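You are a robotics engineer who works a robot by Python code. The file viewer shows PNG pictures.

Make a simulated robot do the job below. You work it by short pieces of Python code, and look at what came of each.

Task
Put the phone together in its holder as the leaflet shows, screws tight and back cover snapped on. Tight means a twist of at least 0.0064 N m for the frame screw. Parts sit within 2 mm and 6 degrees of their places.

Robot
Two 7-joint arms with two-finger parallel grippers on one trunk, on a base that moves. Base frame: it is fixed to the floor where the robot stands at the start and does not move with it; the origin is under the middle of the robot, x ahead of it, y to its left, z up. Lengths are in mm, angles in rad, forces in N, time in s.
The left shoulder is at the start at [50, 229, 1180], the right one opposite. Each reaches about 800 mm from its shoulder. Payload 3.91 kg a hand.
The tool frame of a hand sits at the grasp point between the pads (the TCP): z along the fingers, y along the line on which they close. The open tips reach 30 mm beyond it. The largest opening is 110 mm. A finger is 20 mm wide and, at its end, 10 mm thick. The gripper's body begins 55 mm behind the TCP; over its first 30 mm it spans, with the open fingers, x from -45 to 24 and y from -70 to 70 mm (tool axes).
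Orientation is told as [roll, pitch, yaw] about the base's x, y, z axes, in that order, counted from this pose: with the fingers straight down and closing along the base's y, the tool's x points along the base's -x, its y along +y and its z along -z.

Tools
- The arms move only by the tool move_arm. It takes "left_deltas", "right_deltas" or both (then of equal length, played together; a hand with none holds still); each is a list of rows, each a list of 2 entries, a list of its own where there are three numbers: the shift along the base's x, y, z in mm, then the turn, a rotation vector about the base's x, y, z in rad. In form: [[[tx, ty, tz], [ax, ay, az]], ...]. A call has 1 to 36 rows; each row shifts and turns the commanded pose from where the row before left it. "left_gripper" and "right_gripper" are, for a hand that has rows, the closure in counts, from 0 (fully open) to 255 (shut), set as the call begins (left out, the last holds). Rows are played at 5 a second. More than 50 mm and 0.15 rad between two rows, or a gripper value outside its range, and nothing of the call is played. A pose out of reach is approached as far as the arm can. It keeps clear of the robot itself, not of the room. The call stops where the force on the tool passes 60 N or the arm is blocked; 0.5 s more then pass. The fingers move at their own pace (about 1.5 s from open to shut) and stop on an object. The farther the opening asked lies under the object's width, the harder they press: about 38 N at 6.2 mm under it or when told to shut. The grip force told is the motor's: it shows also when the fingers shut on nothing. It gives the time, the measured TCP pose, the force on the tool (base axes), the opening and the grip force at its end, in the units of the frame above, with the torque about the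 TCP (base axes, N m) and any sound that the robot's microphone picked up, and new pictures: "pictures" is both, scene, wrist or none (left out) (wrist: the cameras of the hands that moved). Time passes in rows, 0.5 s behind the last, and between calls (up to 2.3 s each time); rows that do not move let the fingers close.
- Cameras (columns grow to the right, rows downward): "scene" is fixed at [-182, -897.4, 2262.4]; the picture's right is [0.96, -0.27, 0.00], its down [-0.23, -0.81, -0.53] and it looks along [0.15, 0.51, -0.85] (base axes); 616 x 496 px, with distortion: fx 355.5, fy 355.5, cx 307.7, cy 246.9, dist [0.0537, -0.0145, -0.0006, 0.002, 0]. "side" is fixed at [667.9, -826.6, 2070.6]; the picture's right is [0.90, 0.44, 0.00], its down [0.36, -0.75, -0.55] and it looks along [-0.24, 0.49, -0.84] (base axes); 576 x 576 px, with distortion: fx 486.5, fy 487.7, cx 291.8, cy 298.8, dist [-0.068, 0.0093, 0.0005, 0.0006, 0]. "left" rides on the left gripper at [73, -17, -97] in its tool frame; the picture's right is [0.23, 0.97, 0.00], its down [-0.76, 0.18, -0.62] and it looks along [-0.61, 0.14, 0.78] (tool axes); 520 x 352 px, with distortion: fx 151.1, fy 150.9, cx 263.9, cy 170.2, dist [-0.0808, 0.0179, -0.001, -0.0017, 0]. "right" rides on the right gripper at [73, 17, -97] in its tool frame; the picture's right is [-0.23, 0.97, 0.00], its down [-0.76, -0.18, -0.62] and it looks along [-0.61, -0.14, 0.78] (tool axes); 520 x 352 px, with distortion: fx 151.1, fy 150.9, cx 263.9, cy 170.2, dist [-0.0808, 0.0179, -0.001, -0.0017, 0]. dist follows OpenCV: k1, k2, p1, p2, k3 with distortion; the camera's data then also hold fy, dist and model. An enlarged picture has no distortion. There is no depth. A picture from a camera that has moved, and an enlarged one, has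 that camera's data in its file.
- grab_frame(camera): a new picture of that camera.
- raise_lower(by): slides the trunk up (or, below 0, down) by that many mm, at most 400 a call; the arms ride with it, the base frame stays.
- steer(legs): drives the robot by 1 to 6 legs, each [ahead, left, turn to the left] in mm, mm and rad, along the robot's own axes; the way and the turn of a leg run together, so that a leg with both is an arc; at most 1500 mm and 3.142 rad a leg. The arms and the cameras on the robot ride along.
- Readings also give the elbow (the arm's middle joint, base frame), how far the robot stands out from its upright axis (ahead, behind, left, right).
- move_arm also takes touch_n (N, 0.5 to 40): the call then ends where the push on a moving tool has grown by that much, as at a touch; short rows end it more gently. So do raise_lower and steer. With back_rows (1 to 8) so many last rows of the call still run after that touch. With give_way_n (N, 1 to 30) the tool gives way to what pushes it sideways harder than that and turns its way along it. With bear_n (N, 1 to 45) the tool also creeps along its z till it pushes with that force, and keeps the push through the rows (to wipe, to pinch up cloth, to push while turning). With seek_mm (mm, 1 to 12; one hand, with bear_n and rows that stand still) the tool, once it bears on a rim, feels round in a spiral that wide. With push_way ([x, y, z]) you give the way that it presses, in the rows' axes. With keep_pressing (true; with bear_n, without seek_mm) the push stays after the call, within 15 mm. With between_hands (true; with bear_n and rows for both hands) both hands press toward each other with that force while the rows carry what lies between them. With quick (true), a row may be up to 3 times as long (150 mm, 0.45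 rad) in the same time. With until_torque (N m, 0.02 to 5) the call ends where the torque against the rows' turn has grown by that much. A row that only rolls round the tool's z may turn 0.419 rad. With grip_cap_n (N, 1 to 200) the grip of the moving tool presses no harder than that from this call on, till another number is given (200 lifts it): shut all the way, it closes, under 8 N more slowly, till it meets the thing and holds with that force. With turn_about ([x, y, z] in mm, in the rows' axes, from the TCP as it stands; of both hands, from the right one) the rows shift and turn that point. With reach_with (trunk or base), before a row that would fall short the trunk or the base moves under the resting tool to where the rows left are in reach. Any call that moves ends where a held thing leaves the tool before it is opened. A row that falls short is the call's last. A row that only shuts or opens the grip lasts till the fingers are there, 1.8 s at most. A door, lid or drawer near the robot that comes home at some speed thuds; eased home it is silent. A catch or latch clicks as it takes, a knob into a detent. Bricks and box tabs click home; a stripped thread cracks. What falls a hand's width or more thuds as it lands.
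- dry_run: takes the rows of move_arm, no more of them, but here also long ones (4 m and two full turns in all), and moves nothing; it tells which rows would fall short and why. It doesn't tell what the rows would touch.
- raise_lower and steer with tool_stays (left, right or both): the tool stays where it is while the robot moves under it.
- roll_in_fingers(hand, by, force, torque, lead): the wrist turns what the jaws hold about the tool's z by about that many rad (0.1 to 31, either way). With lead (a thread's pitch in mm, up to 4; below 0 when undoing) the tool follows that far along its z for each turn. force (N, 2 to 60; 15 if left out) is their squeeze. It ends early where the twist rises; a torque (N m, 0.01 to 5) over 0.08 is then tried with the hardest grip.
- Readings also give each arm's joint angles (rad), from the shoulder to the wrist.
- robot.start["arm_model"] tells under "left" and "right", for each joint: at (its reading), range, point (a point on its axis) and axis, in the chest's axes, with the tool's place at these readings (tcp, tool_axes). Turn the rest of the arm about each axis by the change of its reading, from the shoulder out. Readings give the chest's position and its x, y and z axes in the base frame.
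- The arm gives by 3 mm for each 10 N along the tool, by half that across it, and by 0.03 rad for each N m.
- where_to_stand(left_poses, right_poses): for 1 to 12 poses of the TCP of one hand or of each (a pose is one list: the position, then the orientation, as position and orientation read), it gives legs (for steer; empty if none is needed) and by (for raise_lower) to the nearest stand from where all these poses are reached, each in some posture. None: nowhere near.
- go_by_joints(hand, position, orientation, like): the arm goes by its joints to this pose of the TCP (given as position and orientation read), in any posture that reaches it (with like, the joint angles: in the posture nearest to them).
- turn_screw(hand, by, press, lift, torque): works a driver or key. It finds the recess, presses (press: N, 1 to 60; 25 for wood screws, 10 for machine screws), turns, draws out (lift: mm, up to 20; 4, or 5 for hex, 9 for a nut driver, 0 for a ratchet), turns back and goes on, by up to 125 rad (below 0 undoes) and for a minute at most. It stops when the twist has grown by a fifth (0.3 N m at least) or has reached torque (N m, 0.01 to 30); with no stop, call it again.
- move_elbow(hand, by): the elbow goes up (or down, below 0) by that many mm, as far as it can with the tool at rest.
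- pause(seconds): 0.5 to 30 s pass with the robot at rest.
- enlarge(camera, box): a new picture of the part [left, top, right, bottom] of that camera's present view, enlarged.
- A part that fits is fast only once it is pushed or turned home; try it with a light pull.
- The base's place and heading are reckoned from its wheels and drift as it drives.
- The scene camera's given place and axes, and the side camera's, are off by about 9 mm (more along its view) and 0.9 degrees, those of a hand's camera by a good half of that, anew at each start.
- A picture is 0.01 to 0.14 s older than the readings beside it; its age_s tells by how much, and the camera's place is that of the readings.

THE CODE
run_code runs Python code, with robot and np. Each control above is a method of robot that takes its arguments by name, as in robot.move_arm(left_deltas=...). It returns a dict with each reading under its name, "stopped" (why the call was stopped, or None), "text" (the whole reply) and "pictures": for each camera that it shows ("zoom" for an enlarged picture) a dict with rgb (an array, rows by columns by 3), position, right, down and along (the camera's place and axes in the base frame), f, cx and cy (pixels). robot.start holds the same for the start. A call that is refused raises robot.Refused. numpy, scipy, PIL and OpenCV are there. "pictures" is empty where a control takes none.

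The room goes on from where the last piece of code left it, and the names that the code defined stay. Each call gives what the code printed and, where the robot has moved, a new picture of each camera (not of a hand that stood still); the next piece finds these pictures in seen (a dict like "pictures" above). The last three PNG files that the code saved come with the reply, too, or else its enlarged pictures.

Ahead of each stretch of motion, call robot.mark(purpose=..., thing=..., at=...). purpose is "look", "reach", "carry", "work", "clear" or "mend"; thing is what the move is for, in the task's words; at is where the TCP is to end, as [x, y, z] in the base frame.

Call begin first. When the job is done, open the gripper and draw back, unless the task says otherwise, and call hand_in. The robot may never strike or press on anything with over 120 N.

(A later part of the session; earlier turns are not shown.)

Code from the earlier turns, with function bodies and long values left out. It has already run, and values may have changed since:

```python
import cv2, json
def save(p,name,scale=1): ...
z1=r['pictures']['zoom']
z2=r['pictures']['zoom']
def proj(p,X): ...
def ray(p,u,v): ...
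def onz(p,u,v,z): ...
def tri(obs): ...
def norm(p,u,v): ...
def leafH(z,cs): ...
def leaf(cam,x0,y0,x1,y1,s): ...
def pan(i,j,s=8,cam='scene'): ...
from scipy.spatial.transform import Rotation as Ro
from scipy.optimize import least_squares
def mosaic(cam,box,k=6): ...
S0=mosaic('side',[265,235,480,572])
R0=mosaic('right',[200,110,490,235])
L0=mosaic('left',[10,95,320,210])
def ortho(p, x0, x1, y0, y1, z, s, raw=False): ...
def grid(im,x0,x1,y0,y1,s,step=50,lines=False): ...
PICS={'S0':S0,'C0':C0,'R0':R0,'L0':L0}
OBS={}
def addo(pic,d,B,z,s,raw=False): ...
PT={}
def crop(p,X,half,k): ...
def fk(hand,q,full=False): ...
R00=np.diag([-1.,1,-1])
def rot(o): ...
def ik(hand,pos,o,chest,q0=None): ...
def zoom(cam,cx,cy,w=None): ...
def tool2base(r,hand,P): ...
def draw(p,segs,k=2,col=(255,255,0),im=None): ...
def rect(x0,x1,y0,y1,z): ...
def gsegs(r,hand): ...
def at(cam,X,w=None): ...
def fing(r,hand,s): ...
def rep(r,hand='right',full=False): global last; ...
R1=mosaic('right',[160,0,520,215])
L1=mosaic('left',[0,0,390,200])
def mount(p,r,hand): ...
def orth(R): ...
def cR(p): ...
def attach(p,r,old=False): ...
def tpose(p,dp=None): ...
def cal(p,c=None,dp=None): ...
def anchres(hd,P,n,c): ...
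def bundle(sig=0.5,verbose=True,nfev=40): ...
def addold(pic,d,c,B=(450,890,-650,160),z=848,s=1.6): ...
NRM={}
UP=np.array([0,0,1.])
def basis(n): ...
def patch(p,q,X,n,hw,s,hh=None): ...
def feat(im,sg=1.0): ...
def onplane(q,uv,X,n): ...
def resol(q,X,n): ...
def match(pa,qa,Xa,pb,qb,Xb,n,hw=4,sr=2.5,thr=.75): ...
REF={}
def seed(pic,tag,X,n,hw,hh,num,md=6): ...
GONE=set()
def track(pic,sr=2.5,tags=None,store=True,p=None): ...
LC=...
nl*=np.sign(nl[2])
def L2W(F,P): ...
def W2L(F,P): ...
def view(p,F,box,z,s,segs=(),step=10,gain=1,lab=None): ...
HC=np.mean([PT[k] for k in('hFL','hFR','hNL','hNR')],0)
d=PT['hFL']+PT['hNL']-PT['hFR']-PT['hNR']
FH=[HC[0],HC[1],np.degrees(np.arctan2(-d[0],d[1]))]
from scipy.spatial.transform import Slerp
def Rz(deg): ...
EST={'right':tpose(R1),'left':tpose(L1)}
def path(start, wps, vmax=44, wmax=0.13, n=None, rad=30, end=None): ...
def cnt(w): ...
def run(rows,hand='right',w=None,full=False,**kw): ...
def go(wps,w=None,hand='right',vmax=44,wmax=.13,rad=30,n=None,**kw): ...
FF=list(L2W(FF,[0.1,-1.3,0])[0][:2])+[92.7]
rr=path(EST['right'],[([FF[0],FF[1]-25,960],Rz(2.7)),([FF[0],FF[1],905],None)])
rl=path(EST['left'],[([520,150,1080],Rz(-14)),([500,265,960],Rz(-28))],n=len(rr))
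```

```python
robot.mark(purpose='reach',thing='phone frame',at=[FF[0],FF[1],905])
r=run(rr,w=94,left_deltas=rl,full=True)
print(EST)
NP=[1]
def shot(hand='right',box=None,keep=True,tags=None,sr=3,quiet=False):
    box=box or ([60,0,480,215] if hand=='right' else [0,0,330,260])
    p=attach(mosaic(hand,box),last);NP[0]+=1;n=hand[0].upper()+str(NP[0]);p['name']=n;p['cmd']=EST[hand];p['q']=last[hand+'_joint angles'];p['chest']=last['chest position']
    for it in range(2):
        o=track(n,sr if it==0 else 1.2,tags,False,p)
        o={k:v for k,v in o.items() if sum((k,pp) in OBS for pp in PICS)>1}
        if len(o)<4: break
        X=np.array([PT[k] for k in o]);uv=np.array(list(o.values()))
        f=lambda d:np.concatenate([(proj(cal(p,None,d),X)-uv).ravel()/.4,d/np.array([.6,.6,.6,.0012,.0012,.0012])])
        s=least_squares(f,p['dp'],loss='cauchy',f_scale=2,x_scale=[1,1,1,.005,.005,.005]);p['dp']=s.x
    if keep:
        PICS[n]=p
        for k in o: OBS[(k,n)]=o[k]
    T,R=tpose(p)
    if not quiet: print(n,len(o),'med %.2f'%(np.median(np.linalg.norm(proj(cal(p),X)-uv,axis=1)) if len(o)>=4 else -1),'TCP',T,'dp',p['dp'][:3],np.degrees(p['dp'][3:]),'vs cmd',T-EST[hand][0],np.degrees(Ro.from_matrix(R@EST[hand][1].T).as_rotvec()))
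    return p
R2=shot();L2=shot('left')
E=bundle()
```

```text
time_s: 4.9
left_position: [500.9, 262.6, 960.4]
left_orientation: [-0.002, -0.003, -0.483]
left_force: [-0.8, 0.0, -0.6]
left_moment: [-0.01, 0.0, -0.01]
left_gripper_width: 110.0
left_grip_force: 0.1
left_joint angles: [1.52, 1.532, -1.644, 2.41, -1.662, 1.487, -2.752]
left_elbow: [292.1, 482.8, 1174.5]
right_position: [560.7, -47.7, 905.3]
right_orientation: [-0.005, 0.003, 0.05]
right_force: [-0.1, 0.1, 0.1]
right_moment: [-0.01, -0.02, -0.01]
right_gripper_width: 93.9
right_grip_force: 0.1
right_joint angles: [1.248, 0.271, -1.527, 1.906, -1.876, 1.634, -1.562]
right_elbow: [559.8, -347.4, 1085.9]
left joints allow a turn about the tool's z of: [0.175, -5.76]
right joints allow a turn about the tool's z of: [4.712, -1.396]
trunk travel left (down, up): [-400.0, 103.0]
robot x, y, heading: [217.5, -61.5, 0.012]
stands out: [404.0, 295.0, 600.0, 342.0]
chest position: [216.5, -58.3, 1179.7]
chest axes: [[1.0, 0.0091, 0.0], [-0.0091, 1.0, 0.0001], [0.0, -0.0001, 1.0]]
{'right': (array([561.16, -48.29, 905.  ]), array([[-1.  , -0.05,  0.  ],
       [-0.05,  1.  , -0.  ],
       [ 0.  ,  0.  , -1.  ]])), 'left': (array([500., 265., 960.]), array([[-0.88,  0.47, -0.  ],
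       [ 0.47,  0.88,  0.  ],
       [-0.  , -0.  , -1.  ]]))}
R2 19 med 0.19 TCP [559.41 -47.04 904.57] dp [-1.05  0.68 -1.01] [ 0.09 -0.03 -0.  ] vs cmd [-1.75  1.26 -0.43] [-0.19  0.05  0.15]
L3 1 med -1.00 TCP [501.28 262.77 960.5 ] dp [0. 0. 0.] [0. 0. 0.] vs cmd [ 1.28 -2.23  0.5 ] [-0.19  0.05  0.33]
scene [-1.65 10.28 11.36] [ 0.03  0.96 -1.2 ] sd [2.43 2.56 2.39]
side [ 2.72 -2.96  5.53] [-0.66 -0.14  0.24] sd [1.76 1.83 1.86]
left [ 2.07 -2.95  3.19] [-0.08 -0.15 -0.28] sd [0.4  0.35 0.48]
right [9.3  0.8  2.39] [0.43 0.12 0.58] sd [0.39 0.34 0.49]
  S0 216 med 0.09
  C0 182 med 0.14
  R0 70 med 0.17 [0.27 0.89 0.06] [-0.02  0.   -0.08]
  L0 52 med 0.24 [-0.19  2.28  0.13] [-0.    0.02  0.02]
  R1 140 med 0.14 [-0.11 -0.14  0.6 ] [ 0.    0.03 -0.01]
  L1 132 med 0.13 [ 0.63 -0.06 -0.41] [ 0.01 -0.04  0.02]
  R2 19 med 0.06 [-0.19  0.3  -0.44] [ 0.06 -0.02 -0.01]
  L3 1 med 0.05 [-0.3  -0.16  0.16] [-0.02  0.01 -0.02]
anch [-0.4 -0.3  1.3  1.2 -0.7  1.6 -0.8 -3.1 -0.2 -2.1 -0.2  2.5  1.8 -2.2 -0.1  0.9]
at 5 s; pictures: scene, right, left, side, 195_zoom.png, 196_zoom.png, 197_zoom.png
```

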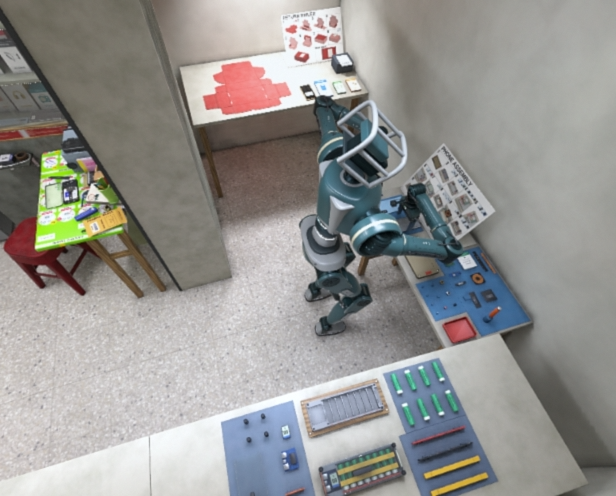

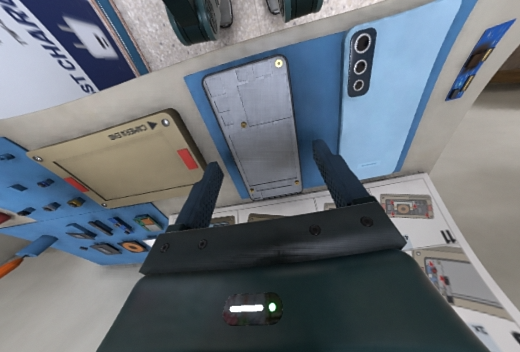

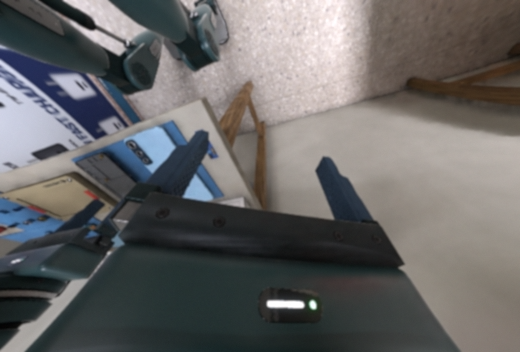

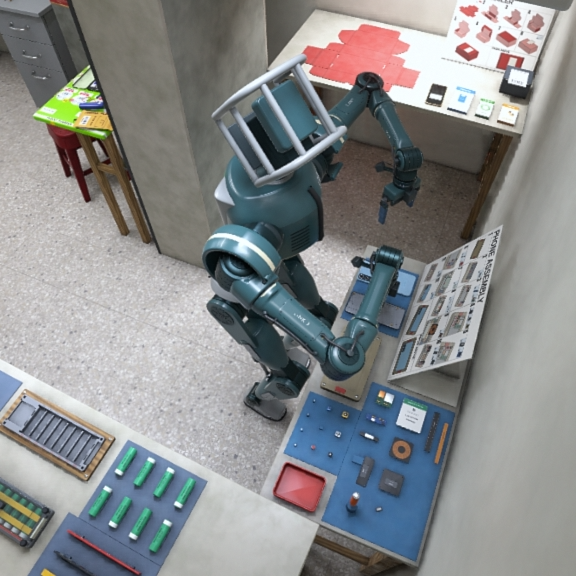

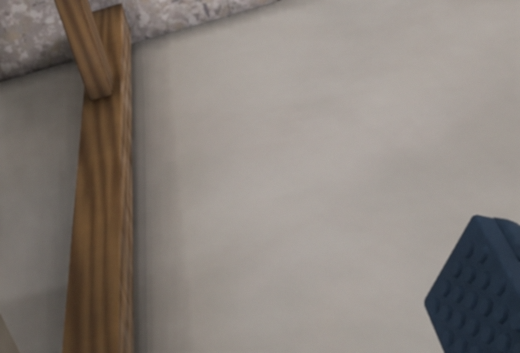

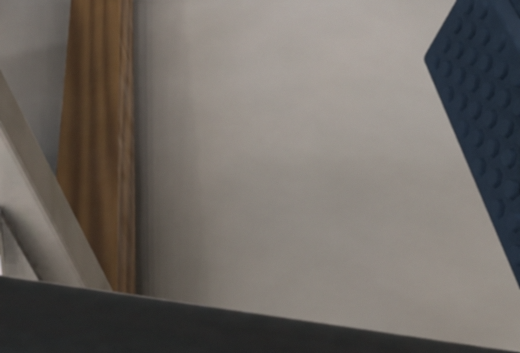

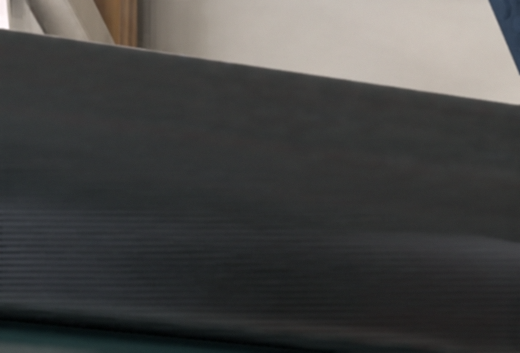

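```python
L3=L2
def rrect(hu,hv,z,r=0,cu=0,cv=0):
    if r==0: return rect(cu-hu,cu+hu,cv-hv,cv+hv,z)
    P=[]
    for i,(a,b) in enumerate(((1,1),(-1,1),(-1,-1),(1,-1))):
        for t in np.linspace(0,np.pi/2,6)+i*np.pi/2: P.append([cu+a*(hu-r)+r*np.cos(t),cv+b*(hv-r)+r*np.sin(t),z])
    return np.array(P+P[:1])
def pv(p,X,half,k,segs=(),gain=1,asp=1,lab=None):
    # plain perspective crop, turned so that world up (or the camera's up) is up
    q=cal(p);X=np.array(X,float);d=X-q['position'];D=np.linalg.norm(d);d/=D
    a=np.cross(d,UP);a/=np.linalg.norm(a);b=np.cross(d,a)
    W=int(2*half*k);H=int(2*half*k*asp)
    P=X+((np.arange(W)-W/2)/k)[None,:,None]*a+((np.arange(H)-H/2)/k)[:,None,None]*b
    uv=proj(q,P.reshape(-1,3)).reshape(H,W,2).astype(np.float32);im=cv2.remap(p['rgb'],uv[...,0],uv[...,1],cv2.INTER_CUBIC)
    if gain!=1: im=(255*(im/255.)**(1/gain)).astype(np.uint8)
    for sg in segs:
        col=(255,255,0)
        if isinstance(sg,tuple): sg,col=sg
        Y=np.array(sg,float)-q['position'];Y=Y*(D/(Y@d))[:,None];pts=np.stack([Y@a*k+W/2,Y@b*k+H/2],1)
        o=im.copy();cv2.polylines(o,[np.round(pts*16).astype(np.int32)],False,col,1,cv2.LINE_AA,4);im=cv2.addWeighted(im,.35,o,.65,0)
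    if lab: cv2.putText(im,lab,(4,H-6),0,.45,(255,0,255),1)
    return im
print(np.array([PT[k][2] for k in REF if k.startswith('hold')]).round(1))
save(view(R2,FF,(-90,90,-45,45),850.5,7),'a.png')
sg=[L2W(FF,rrect(83,38,z,8)) for z in (850.5,844.5)]
save(np.vstack([np.hstack([pv(L3,L2W(FF,[-70,38,847])[0],22,14,sg,1.5,.6),pv(R1,L2W(FF,[-70,-38,847])[0],22,14,sg,1.5,.6)]),np.hstack([pv(L3,L2W(FF,[-70,38,847])[0],22,14,(),1.5,.6),pv(R1,L2W(FF,[-70,-38,847])[0],22,14,(),1.5,.6)]),np.hstack([pv(R0,L2W(FF,[-70,-38,847])[0],22,14,sg,1.5,.6),pv(L0,L2W(FF,[-75,0,847])[0],22,14,sg,1.5,.6)])]),'b.png')
```

```text
[853.4 853.4 853.5 853.4 853.4 853.4 853.4 853.4 853.5 853.5 853.6 853.5 854.2 853.6 854.  854.2 854.2 853.9]
at 5 s; pictures: a.png, b.png
```

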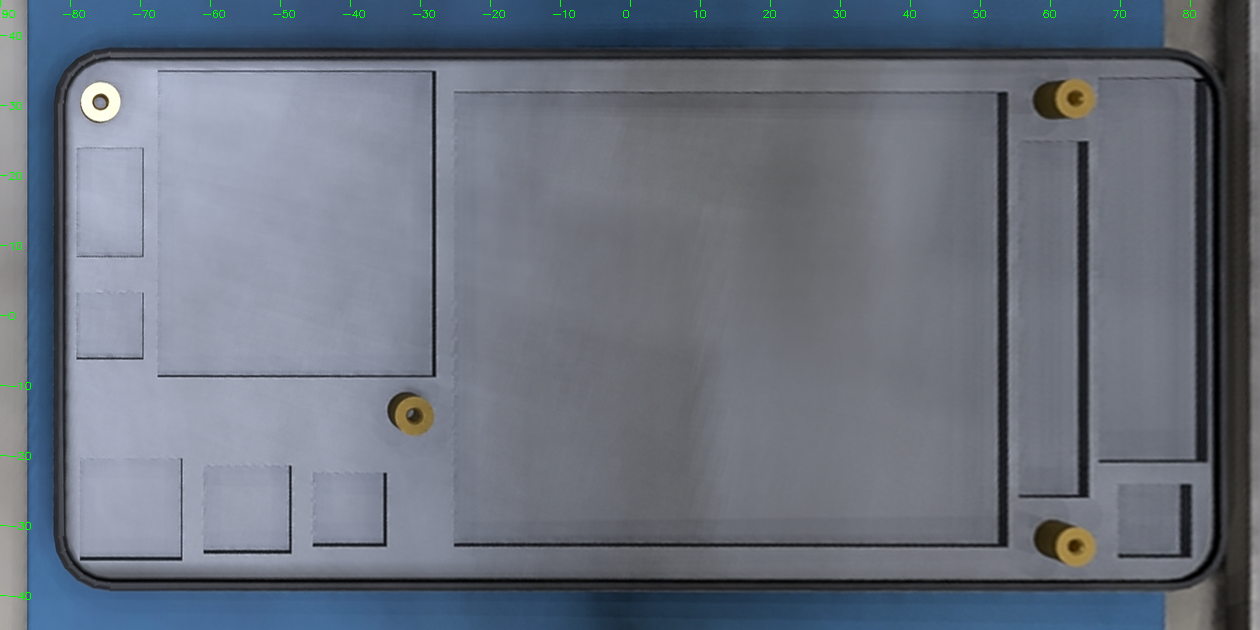

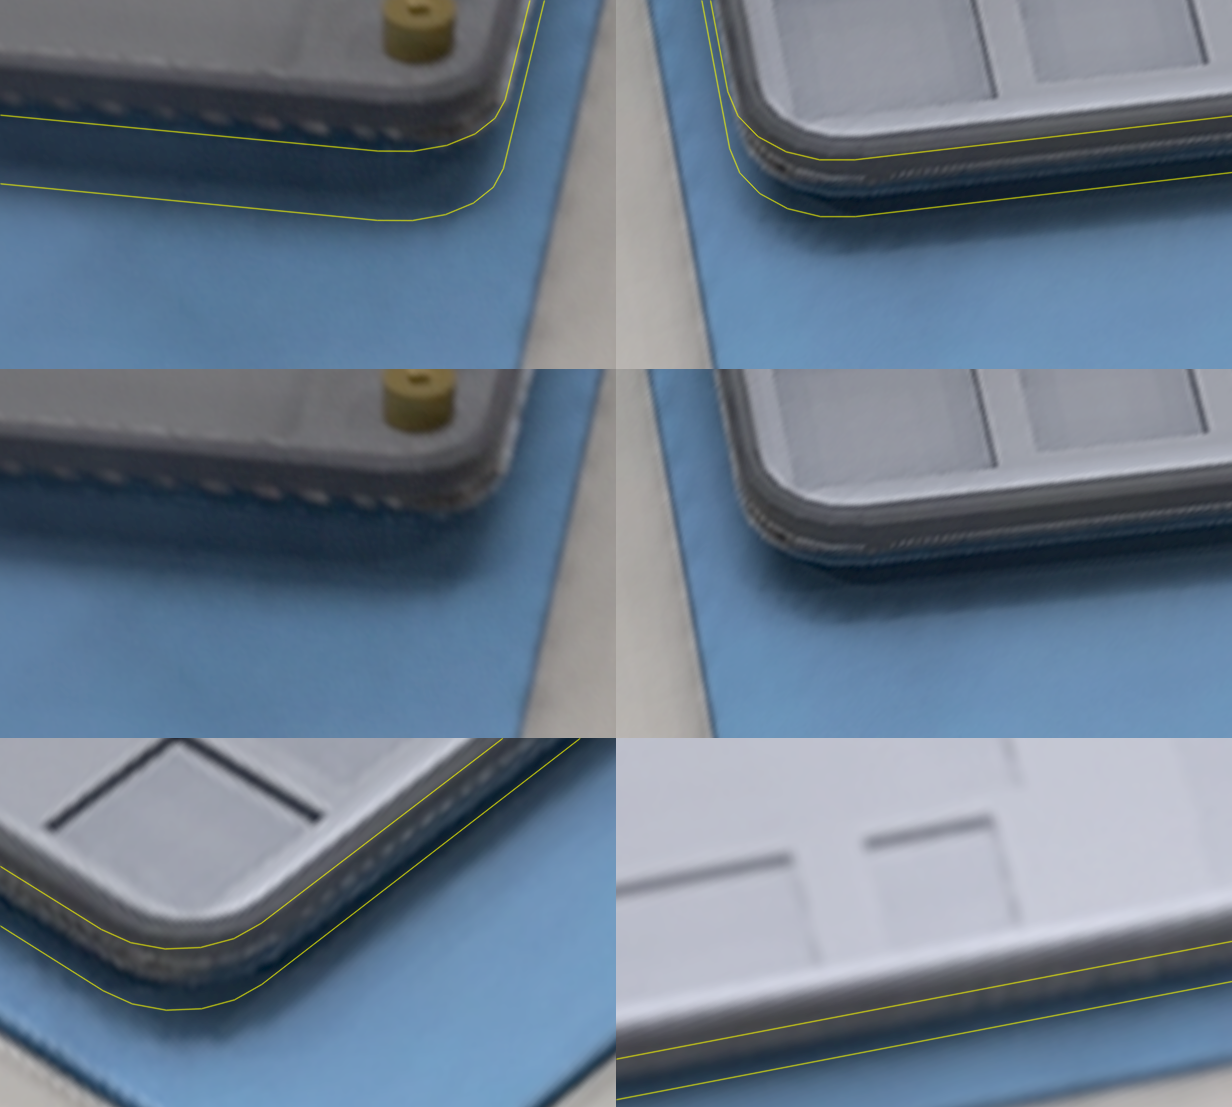

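```python
def sync(p): EST[p['cam']]=tpose(p)
Z0=[[0,0,0],[0,0,0]]
def grip(f=10,hand='right'): return run([Z0],hand,w=0,grip_cap_n=f)
sync(R2);print(EST['right'][0])
FF=list(L2W(FF,[1.0,-0.55,0])[0][:2])+[92.7];print(FF)
robot.mark(purpose='reach',thing='phone frame',at=[FF[0],FF[1],879])
go([([FF[0],FF[1],879.0],Rz(2.7))],w=86,vmax=12)
R4=shot()
def fsegs(p,w=None):
    T,R=tpose(p);w=(p['w'] if w is None else w)/2
    return [(T+a@R.T,(255,0,255)) for s in(1,-1) for a in(rect(-10,10,s*w,s*(w+10),30),)]
save(view(R4,FF,(-90,90,-55,55),851.3,6,fsegs(R4)+[L2W(FF,rrect(83,38.3,851.3,8))]),'a.png')
```

```text
[560.27 -47.41 905.13]
[np.float64(562.1859257962709), np.float64(-48.796129172899036), 92.7]
t 6.2 pos [560.5, -49.2, 877.5] ori [0.005, -0.001, 0.05] F [-0.3, -0.2, -0.3] M [0.01, 0.04, 0.02] w 86.1 g 0.1 stop None
    ["right joints allow a turn about the tool's z of: [4.887, -1.396]"]
R4 15 med 0.11 TCP [562.13 -49.55 877.81] dp [ 0.4  -0.44 -0.39] [ 0.03 -0.01 -0.01] vs cmd [-0.06 -0.76 -1.19] [ 0.27 -0.07  0.14]
at 6 s; pictures: scene, right, side, a.png
```

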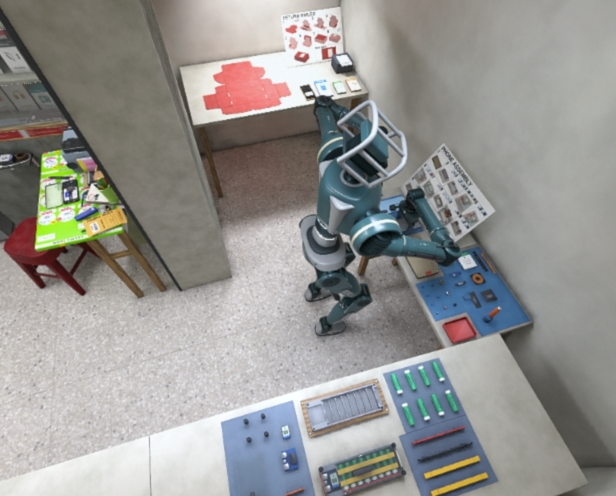

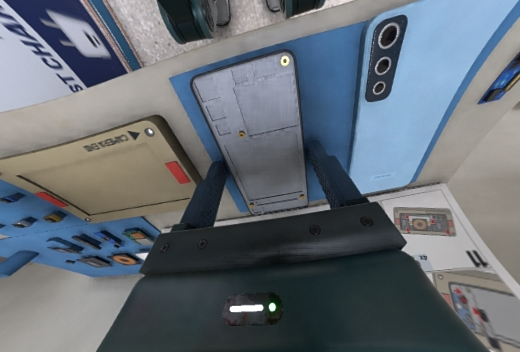

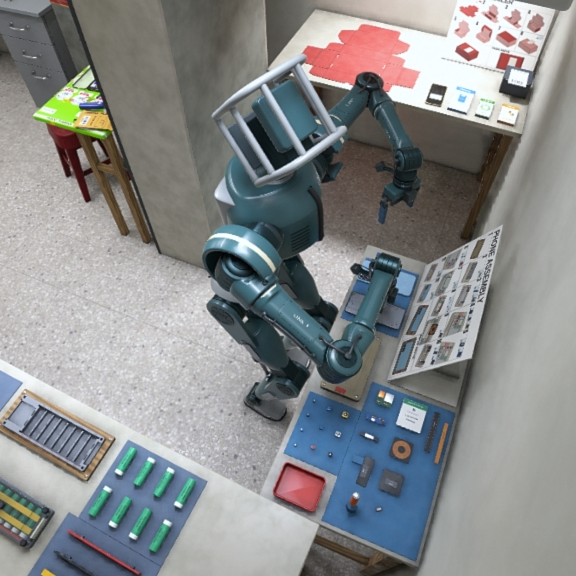

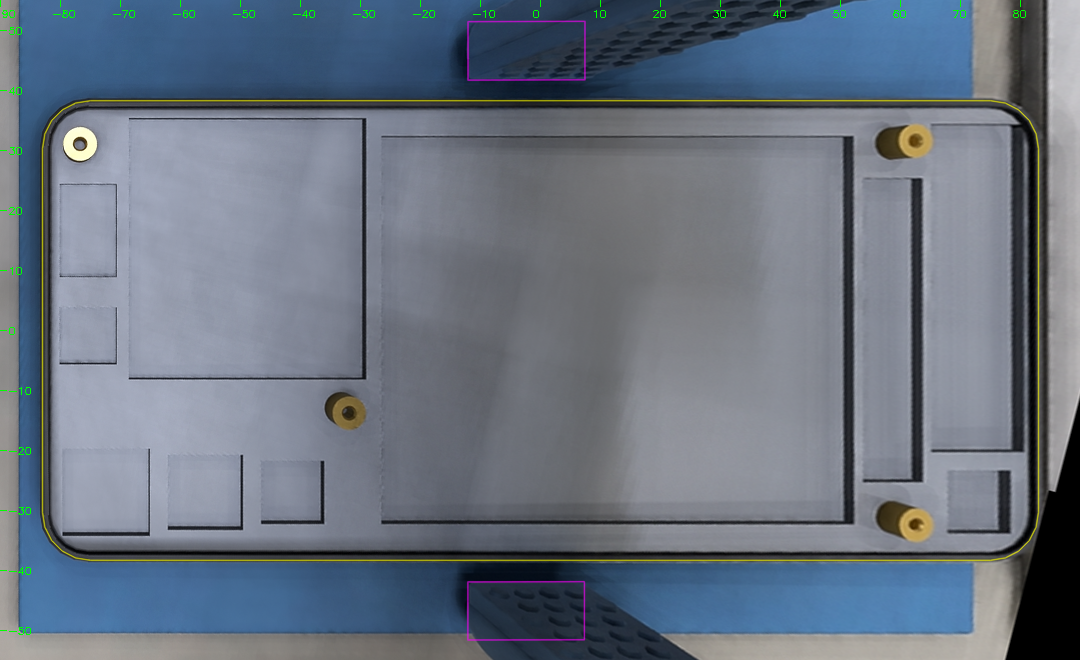

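```python
sync(R4)
run([[[0,0.3,1.3],[0,0,0]]])
R5=shot(box=[140,20,400,215])
sync(R5)
save(view(R5,FF,(-30,30,-55,55),851.3,5,fsegs(R5)),'a.png')
print(R4['q'],R5['q'])
```

```text
t 6.7 pos [560.8, -49.3, 879.2] ori [0.005, -0.001, 0.05] F [0.4, 0.2, -0.3] M [0.0, -0.02, 0.01] w 86.1 g 0.0 stop None
    ["right joints allow a turn about the tool's z of: [4.887, -1.396]"]
R5 4 med 0.34 TCP [562.   -49.62 878.72] dp [ 0.61 -0.2  -0.36] [-0.02 -0.01 -0.02] vs cmd [-0.12 -0.37 -0.39] [-0.    0.04 -0.01]
[1.208, 0.283, -1.569, 1.883, -1.934, 1.58, -1.585] [1.21, 0.283, -1.567, 1.885, -1.932, 1.581, -1.583]
at 7 s; pictures: scene, side, a.png
```

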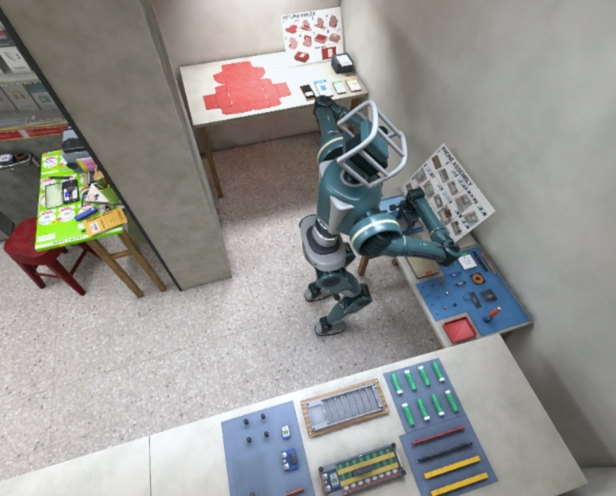

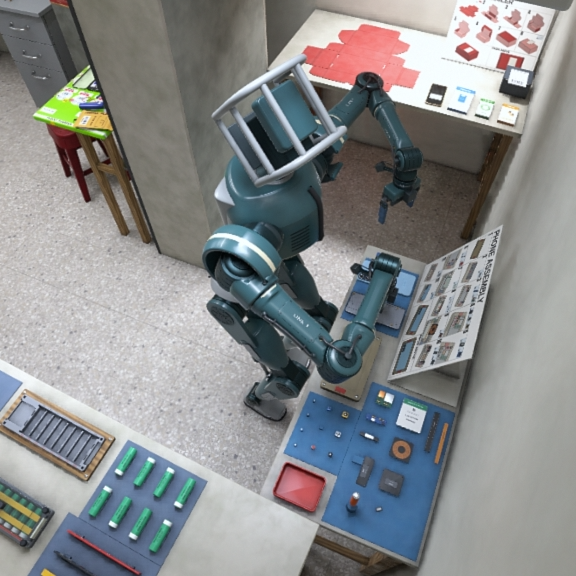

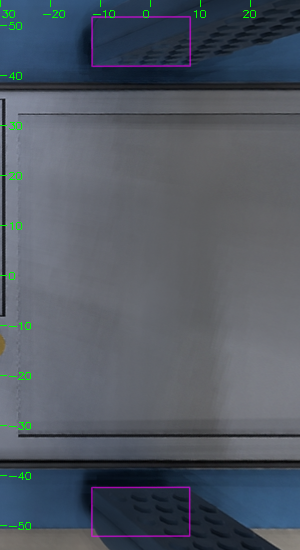

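```python
R5=shot()
robot.mark(purpose='reach',thing='phone frame',at=[FF[0],FF[1],879])
grip(14)
R6=shot(tags=['leaf','hold','cov','bat','mb','sb','coil','main'])
save(view(R6,FF,(-90,90,-50,50),851.3,6,fsegs(R6)+[L2W(FF,rrect(83,38.3,851.3,8))]),'a.png')
```

```text
R6 16 med 0.12 TCP [561.99 -49.63 878.7 ] dp [ 0.59 -0.21 -0.38] [-0.   -0.03 -0.01] vs cmd [-0.01 -0.01 -0.02] [ 0.02 -0.03  0.  ]
t 8.2 pos [560.9, -49.3, 879.3] ori [0.005, -0.001, 0.05] F [-0.4, 0.2, 0.0] M [0.01, -0.02, 0.02] w 76.8 g 11.8 stop None
    ['left_mean force: [-0.01, -0.07, 0.14]', 'right_mean force: [0.1, 0.16, 0.14]', "right joints allow a turn about the tool's z of: [4.887, -1.396]"]
R7 16 med 0.10 TCP [562.02 -49.62 878.81] dp [ 0.52 -0.2  -0.37] [-0.   -0.03 -0.02] vs cmd [ 0.01 -0.    0.09] [ 0.03 -0.02 -0.01]
at 8 s; pictures: scene, right, side, a.png
```

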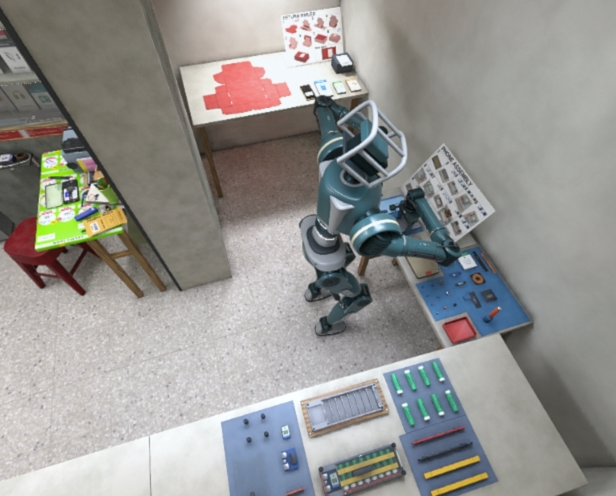

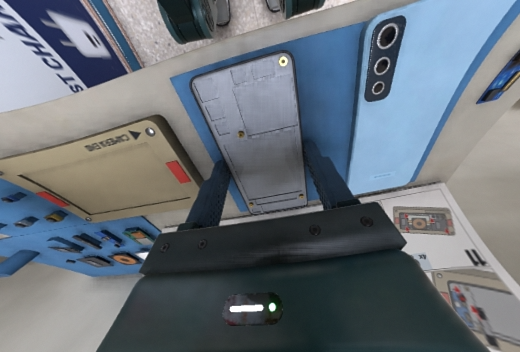

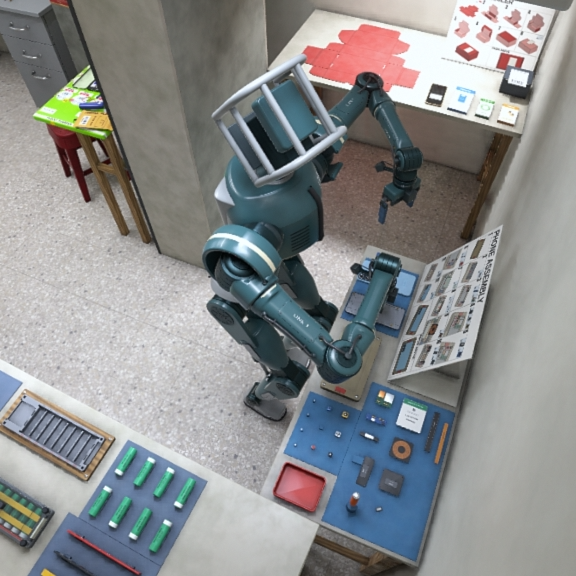

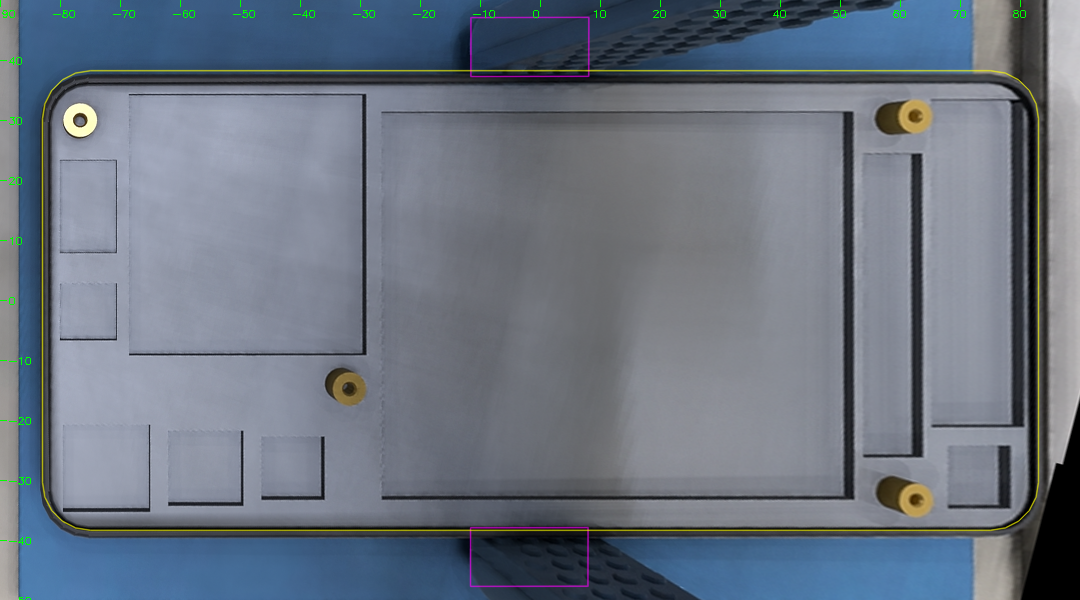

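```python
from scipy.ndimage import gaussian_filter1d
def edge(p,F,z,ax,c,lo,hi,sr=1.5,top=2,q=None):
    q=q or cal(p);t=np.arange(-sr-.6,sr+.6,.04)+c;l=np.arange(lo,hi,.2)
    A,Bb=np.meshgrid(t,l);P=np.stack(([A.ravel(),Bb.ravel()] if ax=='u' else [Bb.ravel(),A.ravel()])+[np.full(A.size,z)],1)
    uv=proj(q,L2W(F,P)).reshape(*A.shape,2).astype(np.float32)
    im=cv2.remap(p['rgb'].astype(np.float32),uv[...,0],uv[...,1],cv2.INTER_CUBIC).mean(0)
    g=gaussian_filter1d(im,2,axis=0,order=1,mode='nearest')/.04;m=np.linalg.norm(g,axis=1)
    pk=[i for i in range(15,len(t)-15) if m[i]>=m[i-1] and m[i]>m[i+1]];pk=sorted(pk,key=lambda i:-m[i])[:top]
    return [(round(float(t[i]),2),int(m[i]*np.sign(g[i].sum()))) for i in sorted(pk) if m[i]>.2*m[pk[0]]]
def edges(p,F,hu,hv,z,cu=0,cv=0,sr=1.5,m=.15,top=2,sides='lrtb',a=.0):
    q=cal(p)
    for nm,ax,c,h,c2 in(('l','u',cu-hu,hv,cv),('r','u',cu+hu,hv,cv),('t','v',cv+hv,hu,cu),('b','v',cv-hv,hu,cu)):
        if nm in sides: print('  ',nm,'%.2f'%c,edge(p,F,z,ax,c,c2-h*(1-m),c2-h*a,sr,top,q),'|',edge(p,F,z,ax,c,c2+h*a,c2+h*(1-m),sr,top,q))
E=bundle(verbose=False)
ZH=np.median([PT[k][2] for k in REF if k.startswith('hold')]);print(ZH,tpose(R6)[0])
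for n in('R1','L1','S0'): print(n);edges(PICS[n],FH,83.5,38.85,ZH,a=.3)
print('frame');edges(R6,FF,83,38.3,851.3,cv=-.85,a=.4,top=3)
save(view(R6,FH,(-105,105,-58,58),ZH,3),'a.png')
```

```text
853.5684156368454 [561.66 -49.43 879.09]
R1
   l -83.50 [(-83.48, -477)] | [(-83.48, -409)]
   r 83.50 [(82.84, -19), (83.52, 76)] | [(82.84, -19), (83.48, 63)]
   t 38.85 [(38.43, -288), (39.27, 356)] | [(38.47, -281), (39.35, 338)]
   b -38.85 [(-38.47, -157), (-37.95, 38)] | [(-38.43, -137), (-37.87, 32)]
L1
   l -83.50 [(-83.56, -44), (-82.64, 10)] | [(-83.56, -23), (-82.08, 7)]
   r 83.50 [(82.0, -174), (83.16, 227)] | [(82.12, -164), (83.2, 206)]
   t 38.85 [(38.59, -106), (39.43, 158)] | [(38.55, -99), (39.35, 151)]
   b -38.85 [(-38.47, -97), (-37.63, 22)] | [(-38.47, -121), (-37.71, 25)]
S0
   l -83.50 [(-83.44, -304), (-82.36, 249)] | [(-83.44, -286), (-82.32, 249)]
   r 83.50 [(82.52, -10), (83.36, 38)] | [(82.44, -9), (83.4, 34)]
   t 38.85 [(38.43, -16), (39.35, 56)] | [(38.47, -17), (39.31, 54)]
   b -38.85 [(-38.55, -165), (-37.83, 70)] | [(-38.59, -165), (-37.83, 79)]
frame
   l -83.00 [(-83.58, -247), (-82.18, -281), (-81.78, 313)] | [(-82.38, -289), (-81.9, 284), (-81.66, 309)]
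   r 83.00 [(82.5, 203), (83.58, -117)] | [(82.46, 179), (83.58, -120)]
   t 37.45 [(35.99, -355), (36.59, 271), (37.91, 194)] | [(36.39, -429), (36.83, 169), (37.91, 174)]
   b -39.15 [(-39.41, -299), (-38.29, -303), (-37.69, 322)] | [(-39.57, 99), (-39.17, -295), (-38.17, -272)]
at 8 s; pictures: a.png
```

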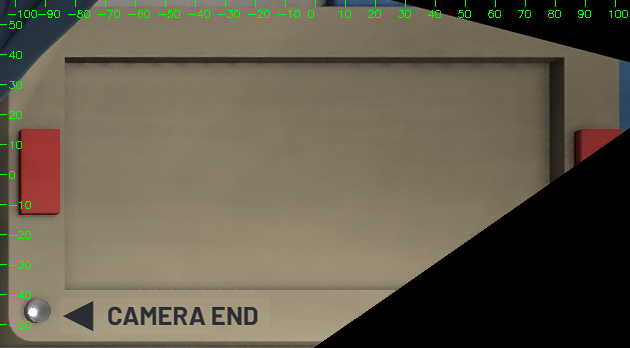

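```python
def Fadd(F,du,dv,dth=0): return list(L2W(F,[du,dv,0])[0][:2])+[F[2]+dth]
def FR(F):
    th=np.radians(F[2]);c,s=np.cos(th),np.sin(th);return np.array([[s,c,0],[-c,s,0],[0,0,1]])
HELD={}
def hold(p,F,z,R=None):
    T,Rt=tpose(p);HELD['t']=Rt.T@(np.array([F[0],F[1],z])-T);HELD['R']=Rt.T@(FR(F) if R is None else R)
def tcpfor(F,z):
    Rt=FR(F)@HELD['R'].T;return np.array([F[0],F[1],z])-Rt@HELD['t'],Rt
def heldpose(p):
    T,Rt=tpose(p);return T+Rt@HELD['t'],Rt@HELD['R']
def heldF(p):
    X,R=heldpose(p);return [X[0],X[1],np.degrees(np.arctan2(R[1,1],R[0,1]))],X[2]
def heldrep(p,F):
    X,R=heldpose(p);e=np.degrees(Ro.from_matrix(FR(F).T@R).as_rotvec());print('held part in target frame',W2L(F,X)[0],'turn about u,v,z',e)
FH=Fadd(FH,-.05,.42);ZF=ZH-2
hold(R6,Fadd(FF,-.5,-.75,.1),847.6);sync(R6);GONE.add('fr')
T,R=tcpfor(FH,857);T0=EST['right'][0]
robot.mark(purpose='carry',thing='phone frame',at=tcpfor(FH,ZF)[0].tolist())
go([(T0+[0,0,28],None),(T+[0,0,19],R),(T,None)],vmax=30,rad=18)
R8=shot(box=[60,0,480,215]);heldrep(R8,FH)
Fh,zh=heldF(R8)
save(view(R8,FH,(-110,105,-62,62),ZH,6,[(L2W(FH,rrect(83.45,38.9,ZH)),(0,255,255)),L2W(Fh,rrect(83,38.5,zh+4.6,8))]),'a.png')
```

```text
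t 11.9 pos [561.1, -229.4, 888.5] ori [0.004, -0.004, -1.527] F [0.5, -0.4, -1.1] M [-0.05, -0.01, 0.03] w 76.8 g 11.4 stop None
    ["right joints allow a turn about the tool's z of: [3.491, -2.618]"]
R8 25 med 0.22 TCP [ 563.6  -228.96  888.29] dp [ 2.16  0.6  -0.06] [-0.   -0.05 -0.08] vs cmd [ 2.28  2.   -0.2 ] [-0.17 -0.03 -0.3 ]
held part in target frame [ -1.79   2.39 856.81] turn about u,v,z [ 0.02 -0.17 -0.3 ]
at 12 s; pictures: scene, right, side, a.png
```

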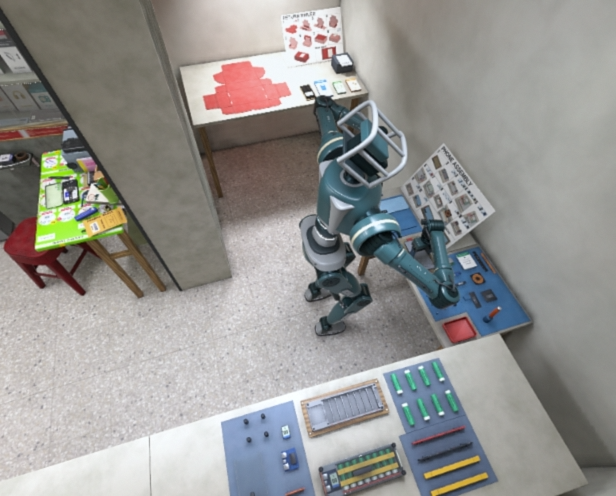

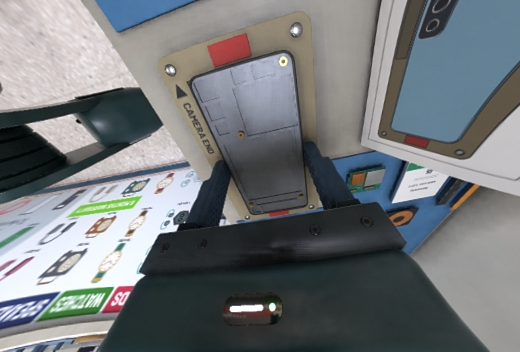

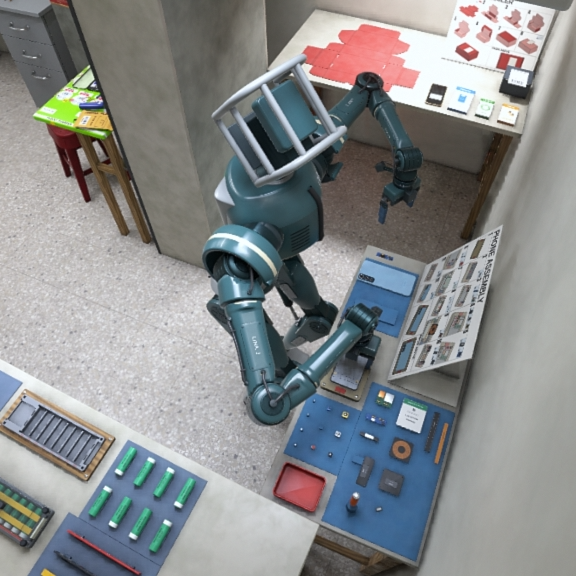

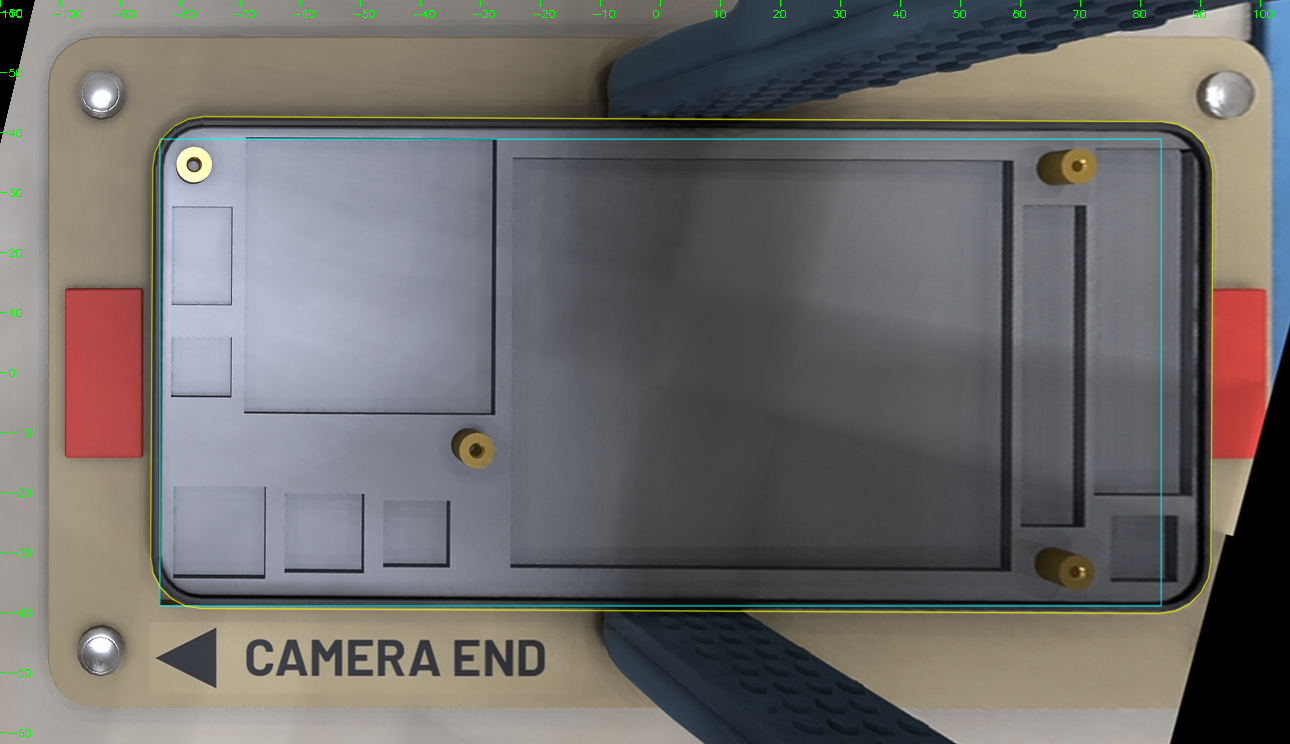

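```python
def aim(p,F,z,vmax=3,n=None,level=True,**kw):
    sync(p);T,R=tcpfor(F,z)
    if not level:
        R0_=EST[p['cam']][1];a=Ro.from_matrix(R@R0_.T).as_rotvec();R=Ro.from_rotvec([0,0,a[2]]).as_matrix()@R0_;T=np.array([F[0],F[1],z])-R@HELD['t']
    return go([(T,R)],vmax=vmax,n=n,**kw)
aim(R8,FH,854.6)
R9=shot();heldrep(R9,FH)
Fh,zh=heldF(R9)
save(view(R9,FH,(-100,-40,-50,50),ZH,6,[(L2W(FH,rrect(83.45,38.9,ZH)),(0,255,255)),L2W(Fh,rrect(83,38.5,zh+4.6,8))]),'a.png')
```

```text
t 12.9 pos [560.2, -231.7, 886.5] ori [0.004, -0.002, -1.527] F [-0.2, -0.3, -0.6] M [0.01, 0.0, 0.01] w 76.8 g 10.6 stop None
    ["right joints allow a turn about the tool's z of: [3.491, -2.618]"]
R9 28 med 0.23 TCP [ 562.26 -231.    886.21] dp [1.5  0.68 0.25] [-0.11 -0.08 -0.01] vs cmd [ 0.94 -0.04  0.12] [-0.13 -0.03 -0.24]
held part in target frame [  0.16   0.95 854.72] turn about u,v,z [ 0.03 -0.14 -0.24]
at 13 s; pictures: scene, side, a.png
```

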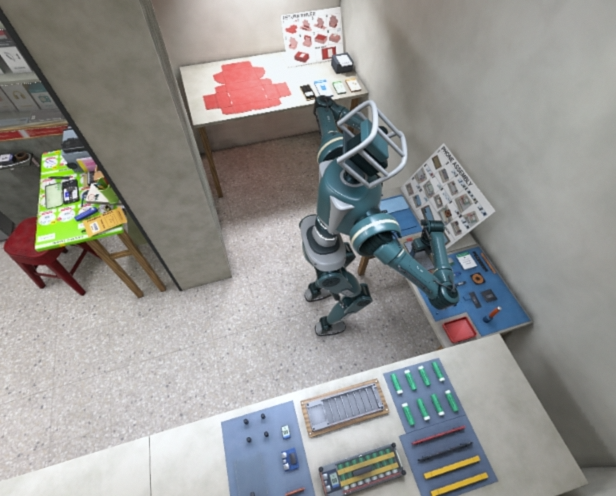

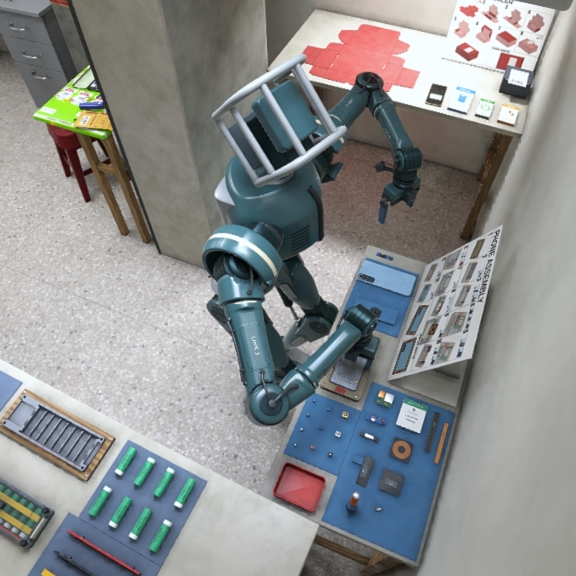

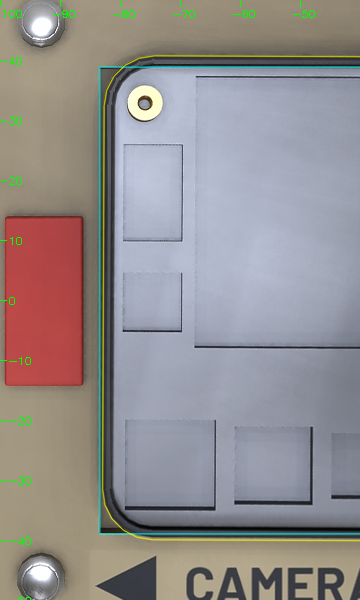

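```python
aim(R9,FH,854.0)
R10=shot();heldrep(R10,FH)
print(np.array([R8['q'],R9['q'],R10['q']])*1000)
Fh,zh=heldF(R10)
save(view(R10,FH,(-100,-40,-50,50),ZH,6,[(L2W(FH,rrect(83.45,38.9,ZH)),(0,255,255)),L2W(Fh,rrect(83,38.5,zh+4.6,8))]),'a.png')
```

```text
t 13.9 pos [559.8, -231.5, 886.5] ori [0.003, 0.003, -1.519] F [2.3, -0.4, 2.8] M [-0.05, 0.09, 0.03] w 76.8 g 11.0 stop None
    ["right joints allow a turn about the tool's z of: [3.491, -2.618]"]
R10 26 med 0.22 TCP [ 561.86 -230.8   886.15] dp [1.35 1.17 0.02] [-0.08 -0.12  0.01] vs cmd [0.54 0.16 0.67] [0.1  0.03 0.28]
held part in target frame [ -0.19   0.53 854.67] turn about u,v,z [-0.03  0.1   0.28]
[[ 1049.   881. -1358.  2194. -1955.  1600.  -333.]
 [ 1044.   890. -1360.  2197. -1960.  1595.  -337.]
 [ 1042.   892. -1358.  2199. -1958.  1590.  -347.]]
at 14 s; pictures: scene, side, a.png
```

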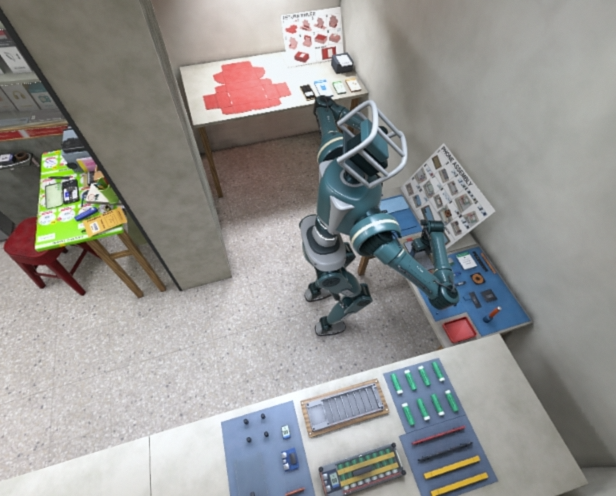

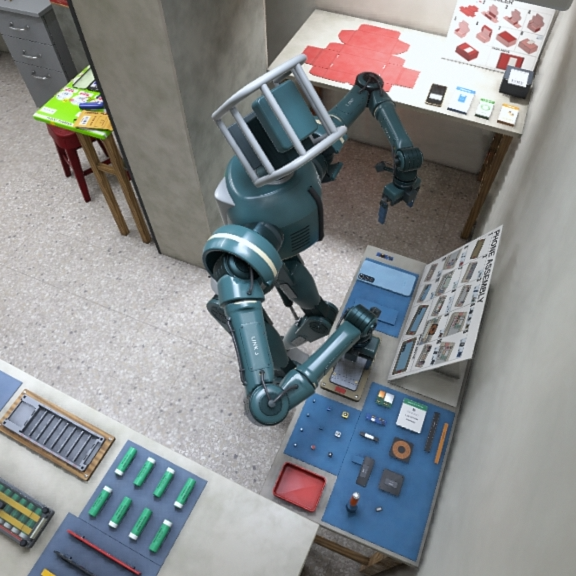

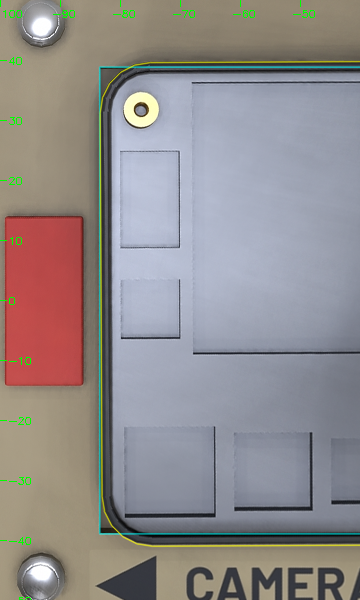

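```python
def fshot(cam,X,w=None):
    z=at(cam,X,w);return z
L11=shot('left',box=[0,150,130,260],keep=True,sr=5)
S1=fshot('side',L2W(FH,[40,0,855])[0],96)
hs=[(L2W(FH,rrect(83.45,38.9,ZH)),(0,255,255))]
ims=[pv(S1,L2W(FH,[80,v,855])[0],20,15,sg,1.3,.6) for v in(-30,30) for sg in((),hs+[L2W(Fh,rrect(83,38.5,zh,8))])]
ims+=[pv(L11,L2W(FH,[-80,v,855])[0],20,15,sg,1.3,.6) for v in(-30,30) for sg in((),hs+[L2W(Fh,rrect(83,38.5,zh,8))])]
save(np.vstack([np.hstack(ims[i:i+2]) for i in(0,2,4,6)]),'a.png')
print(robot.pause(seconds=0.5)['right_force'] if False else '')
```

```text
L11 13 med 0.10 TCP [501.3  265.2  959.25] dp [-0.09  1.51 -0.55] [0.09 0.03 0.06] vs cmd [ 1.3   0.2  -0.75] [-0.12  0.08 -0.18]
at 14 s; pictures: a.png
```

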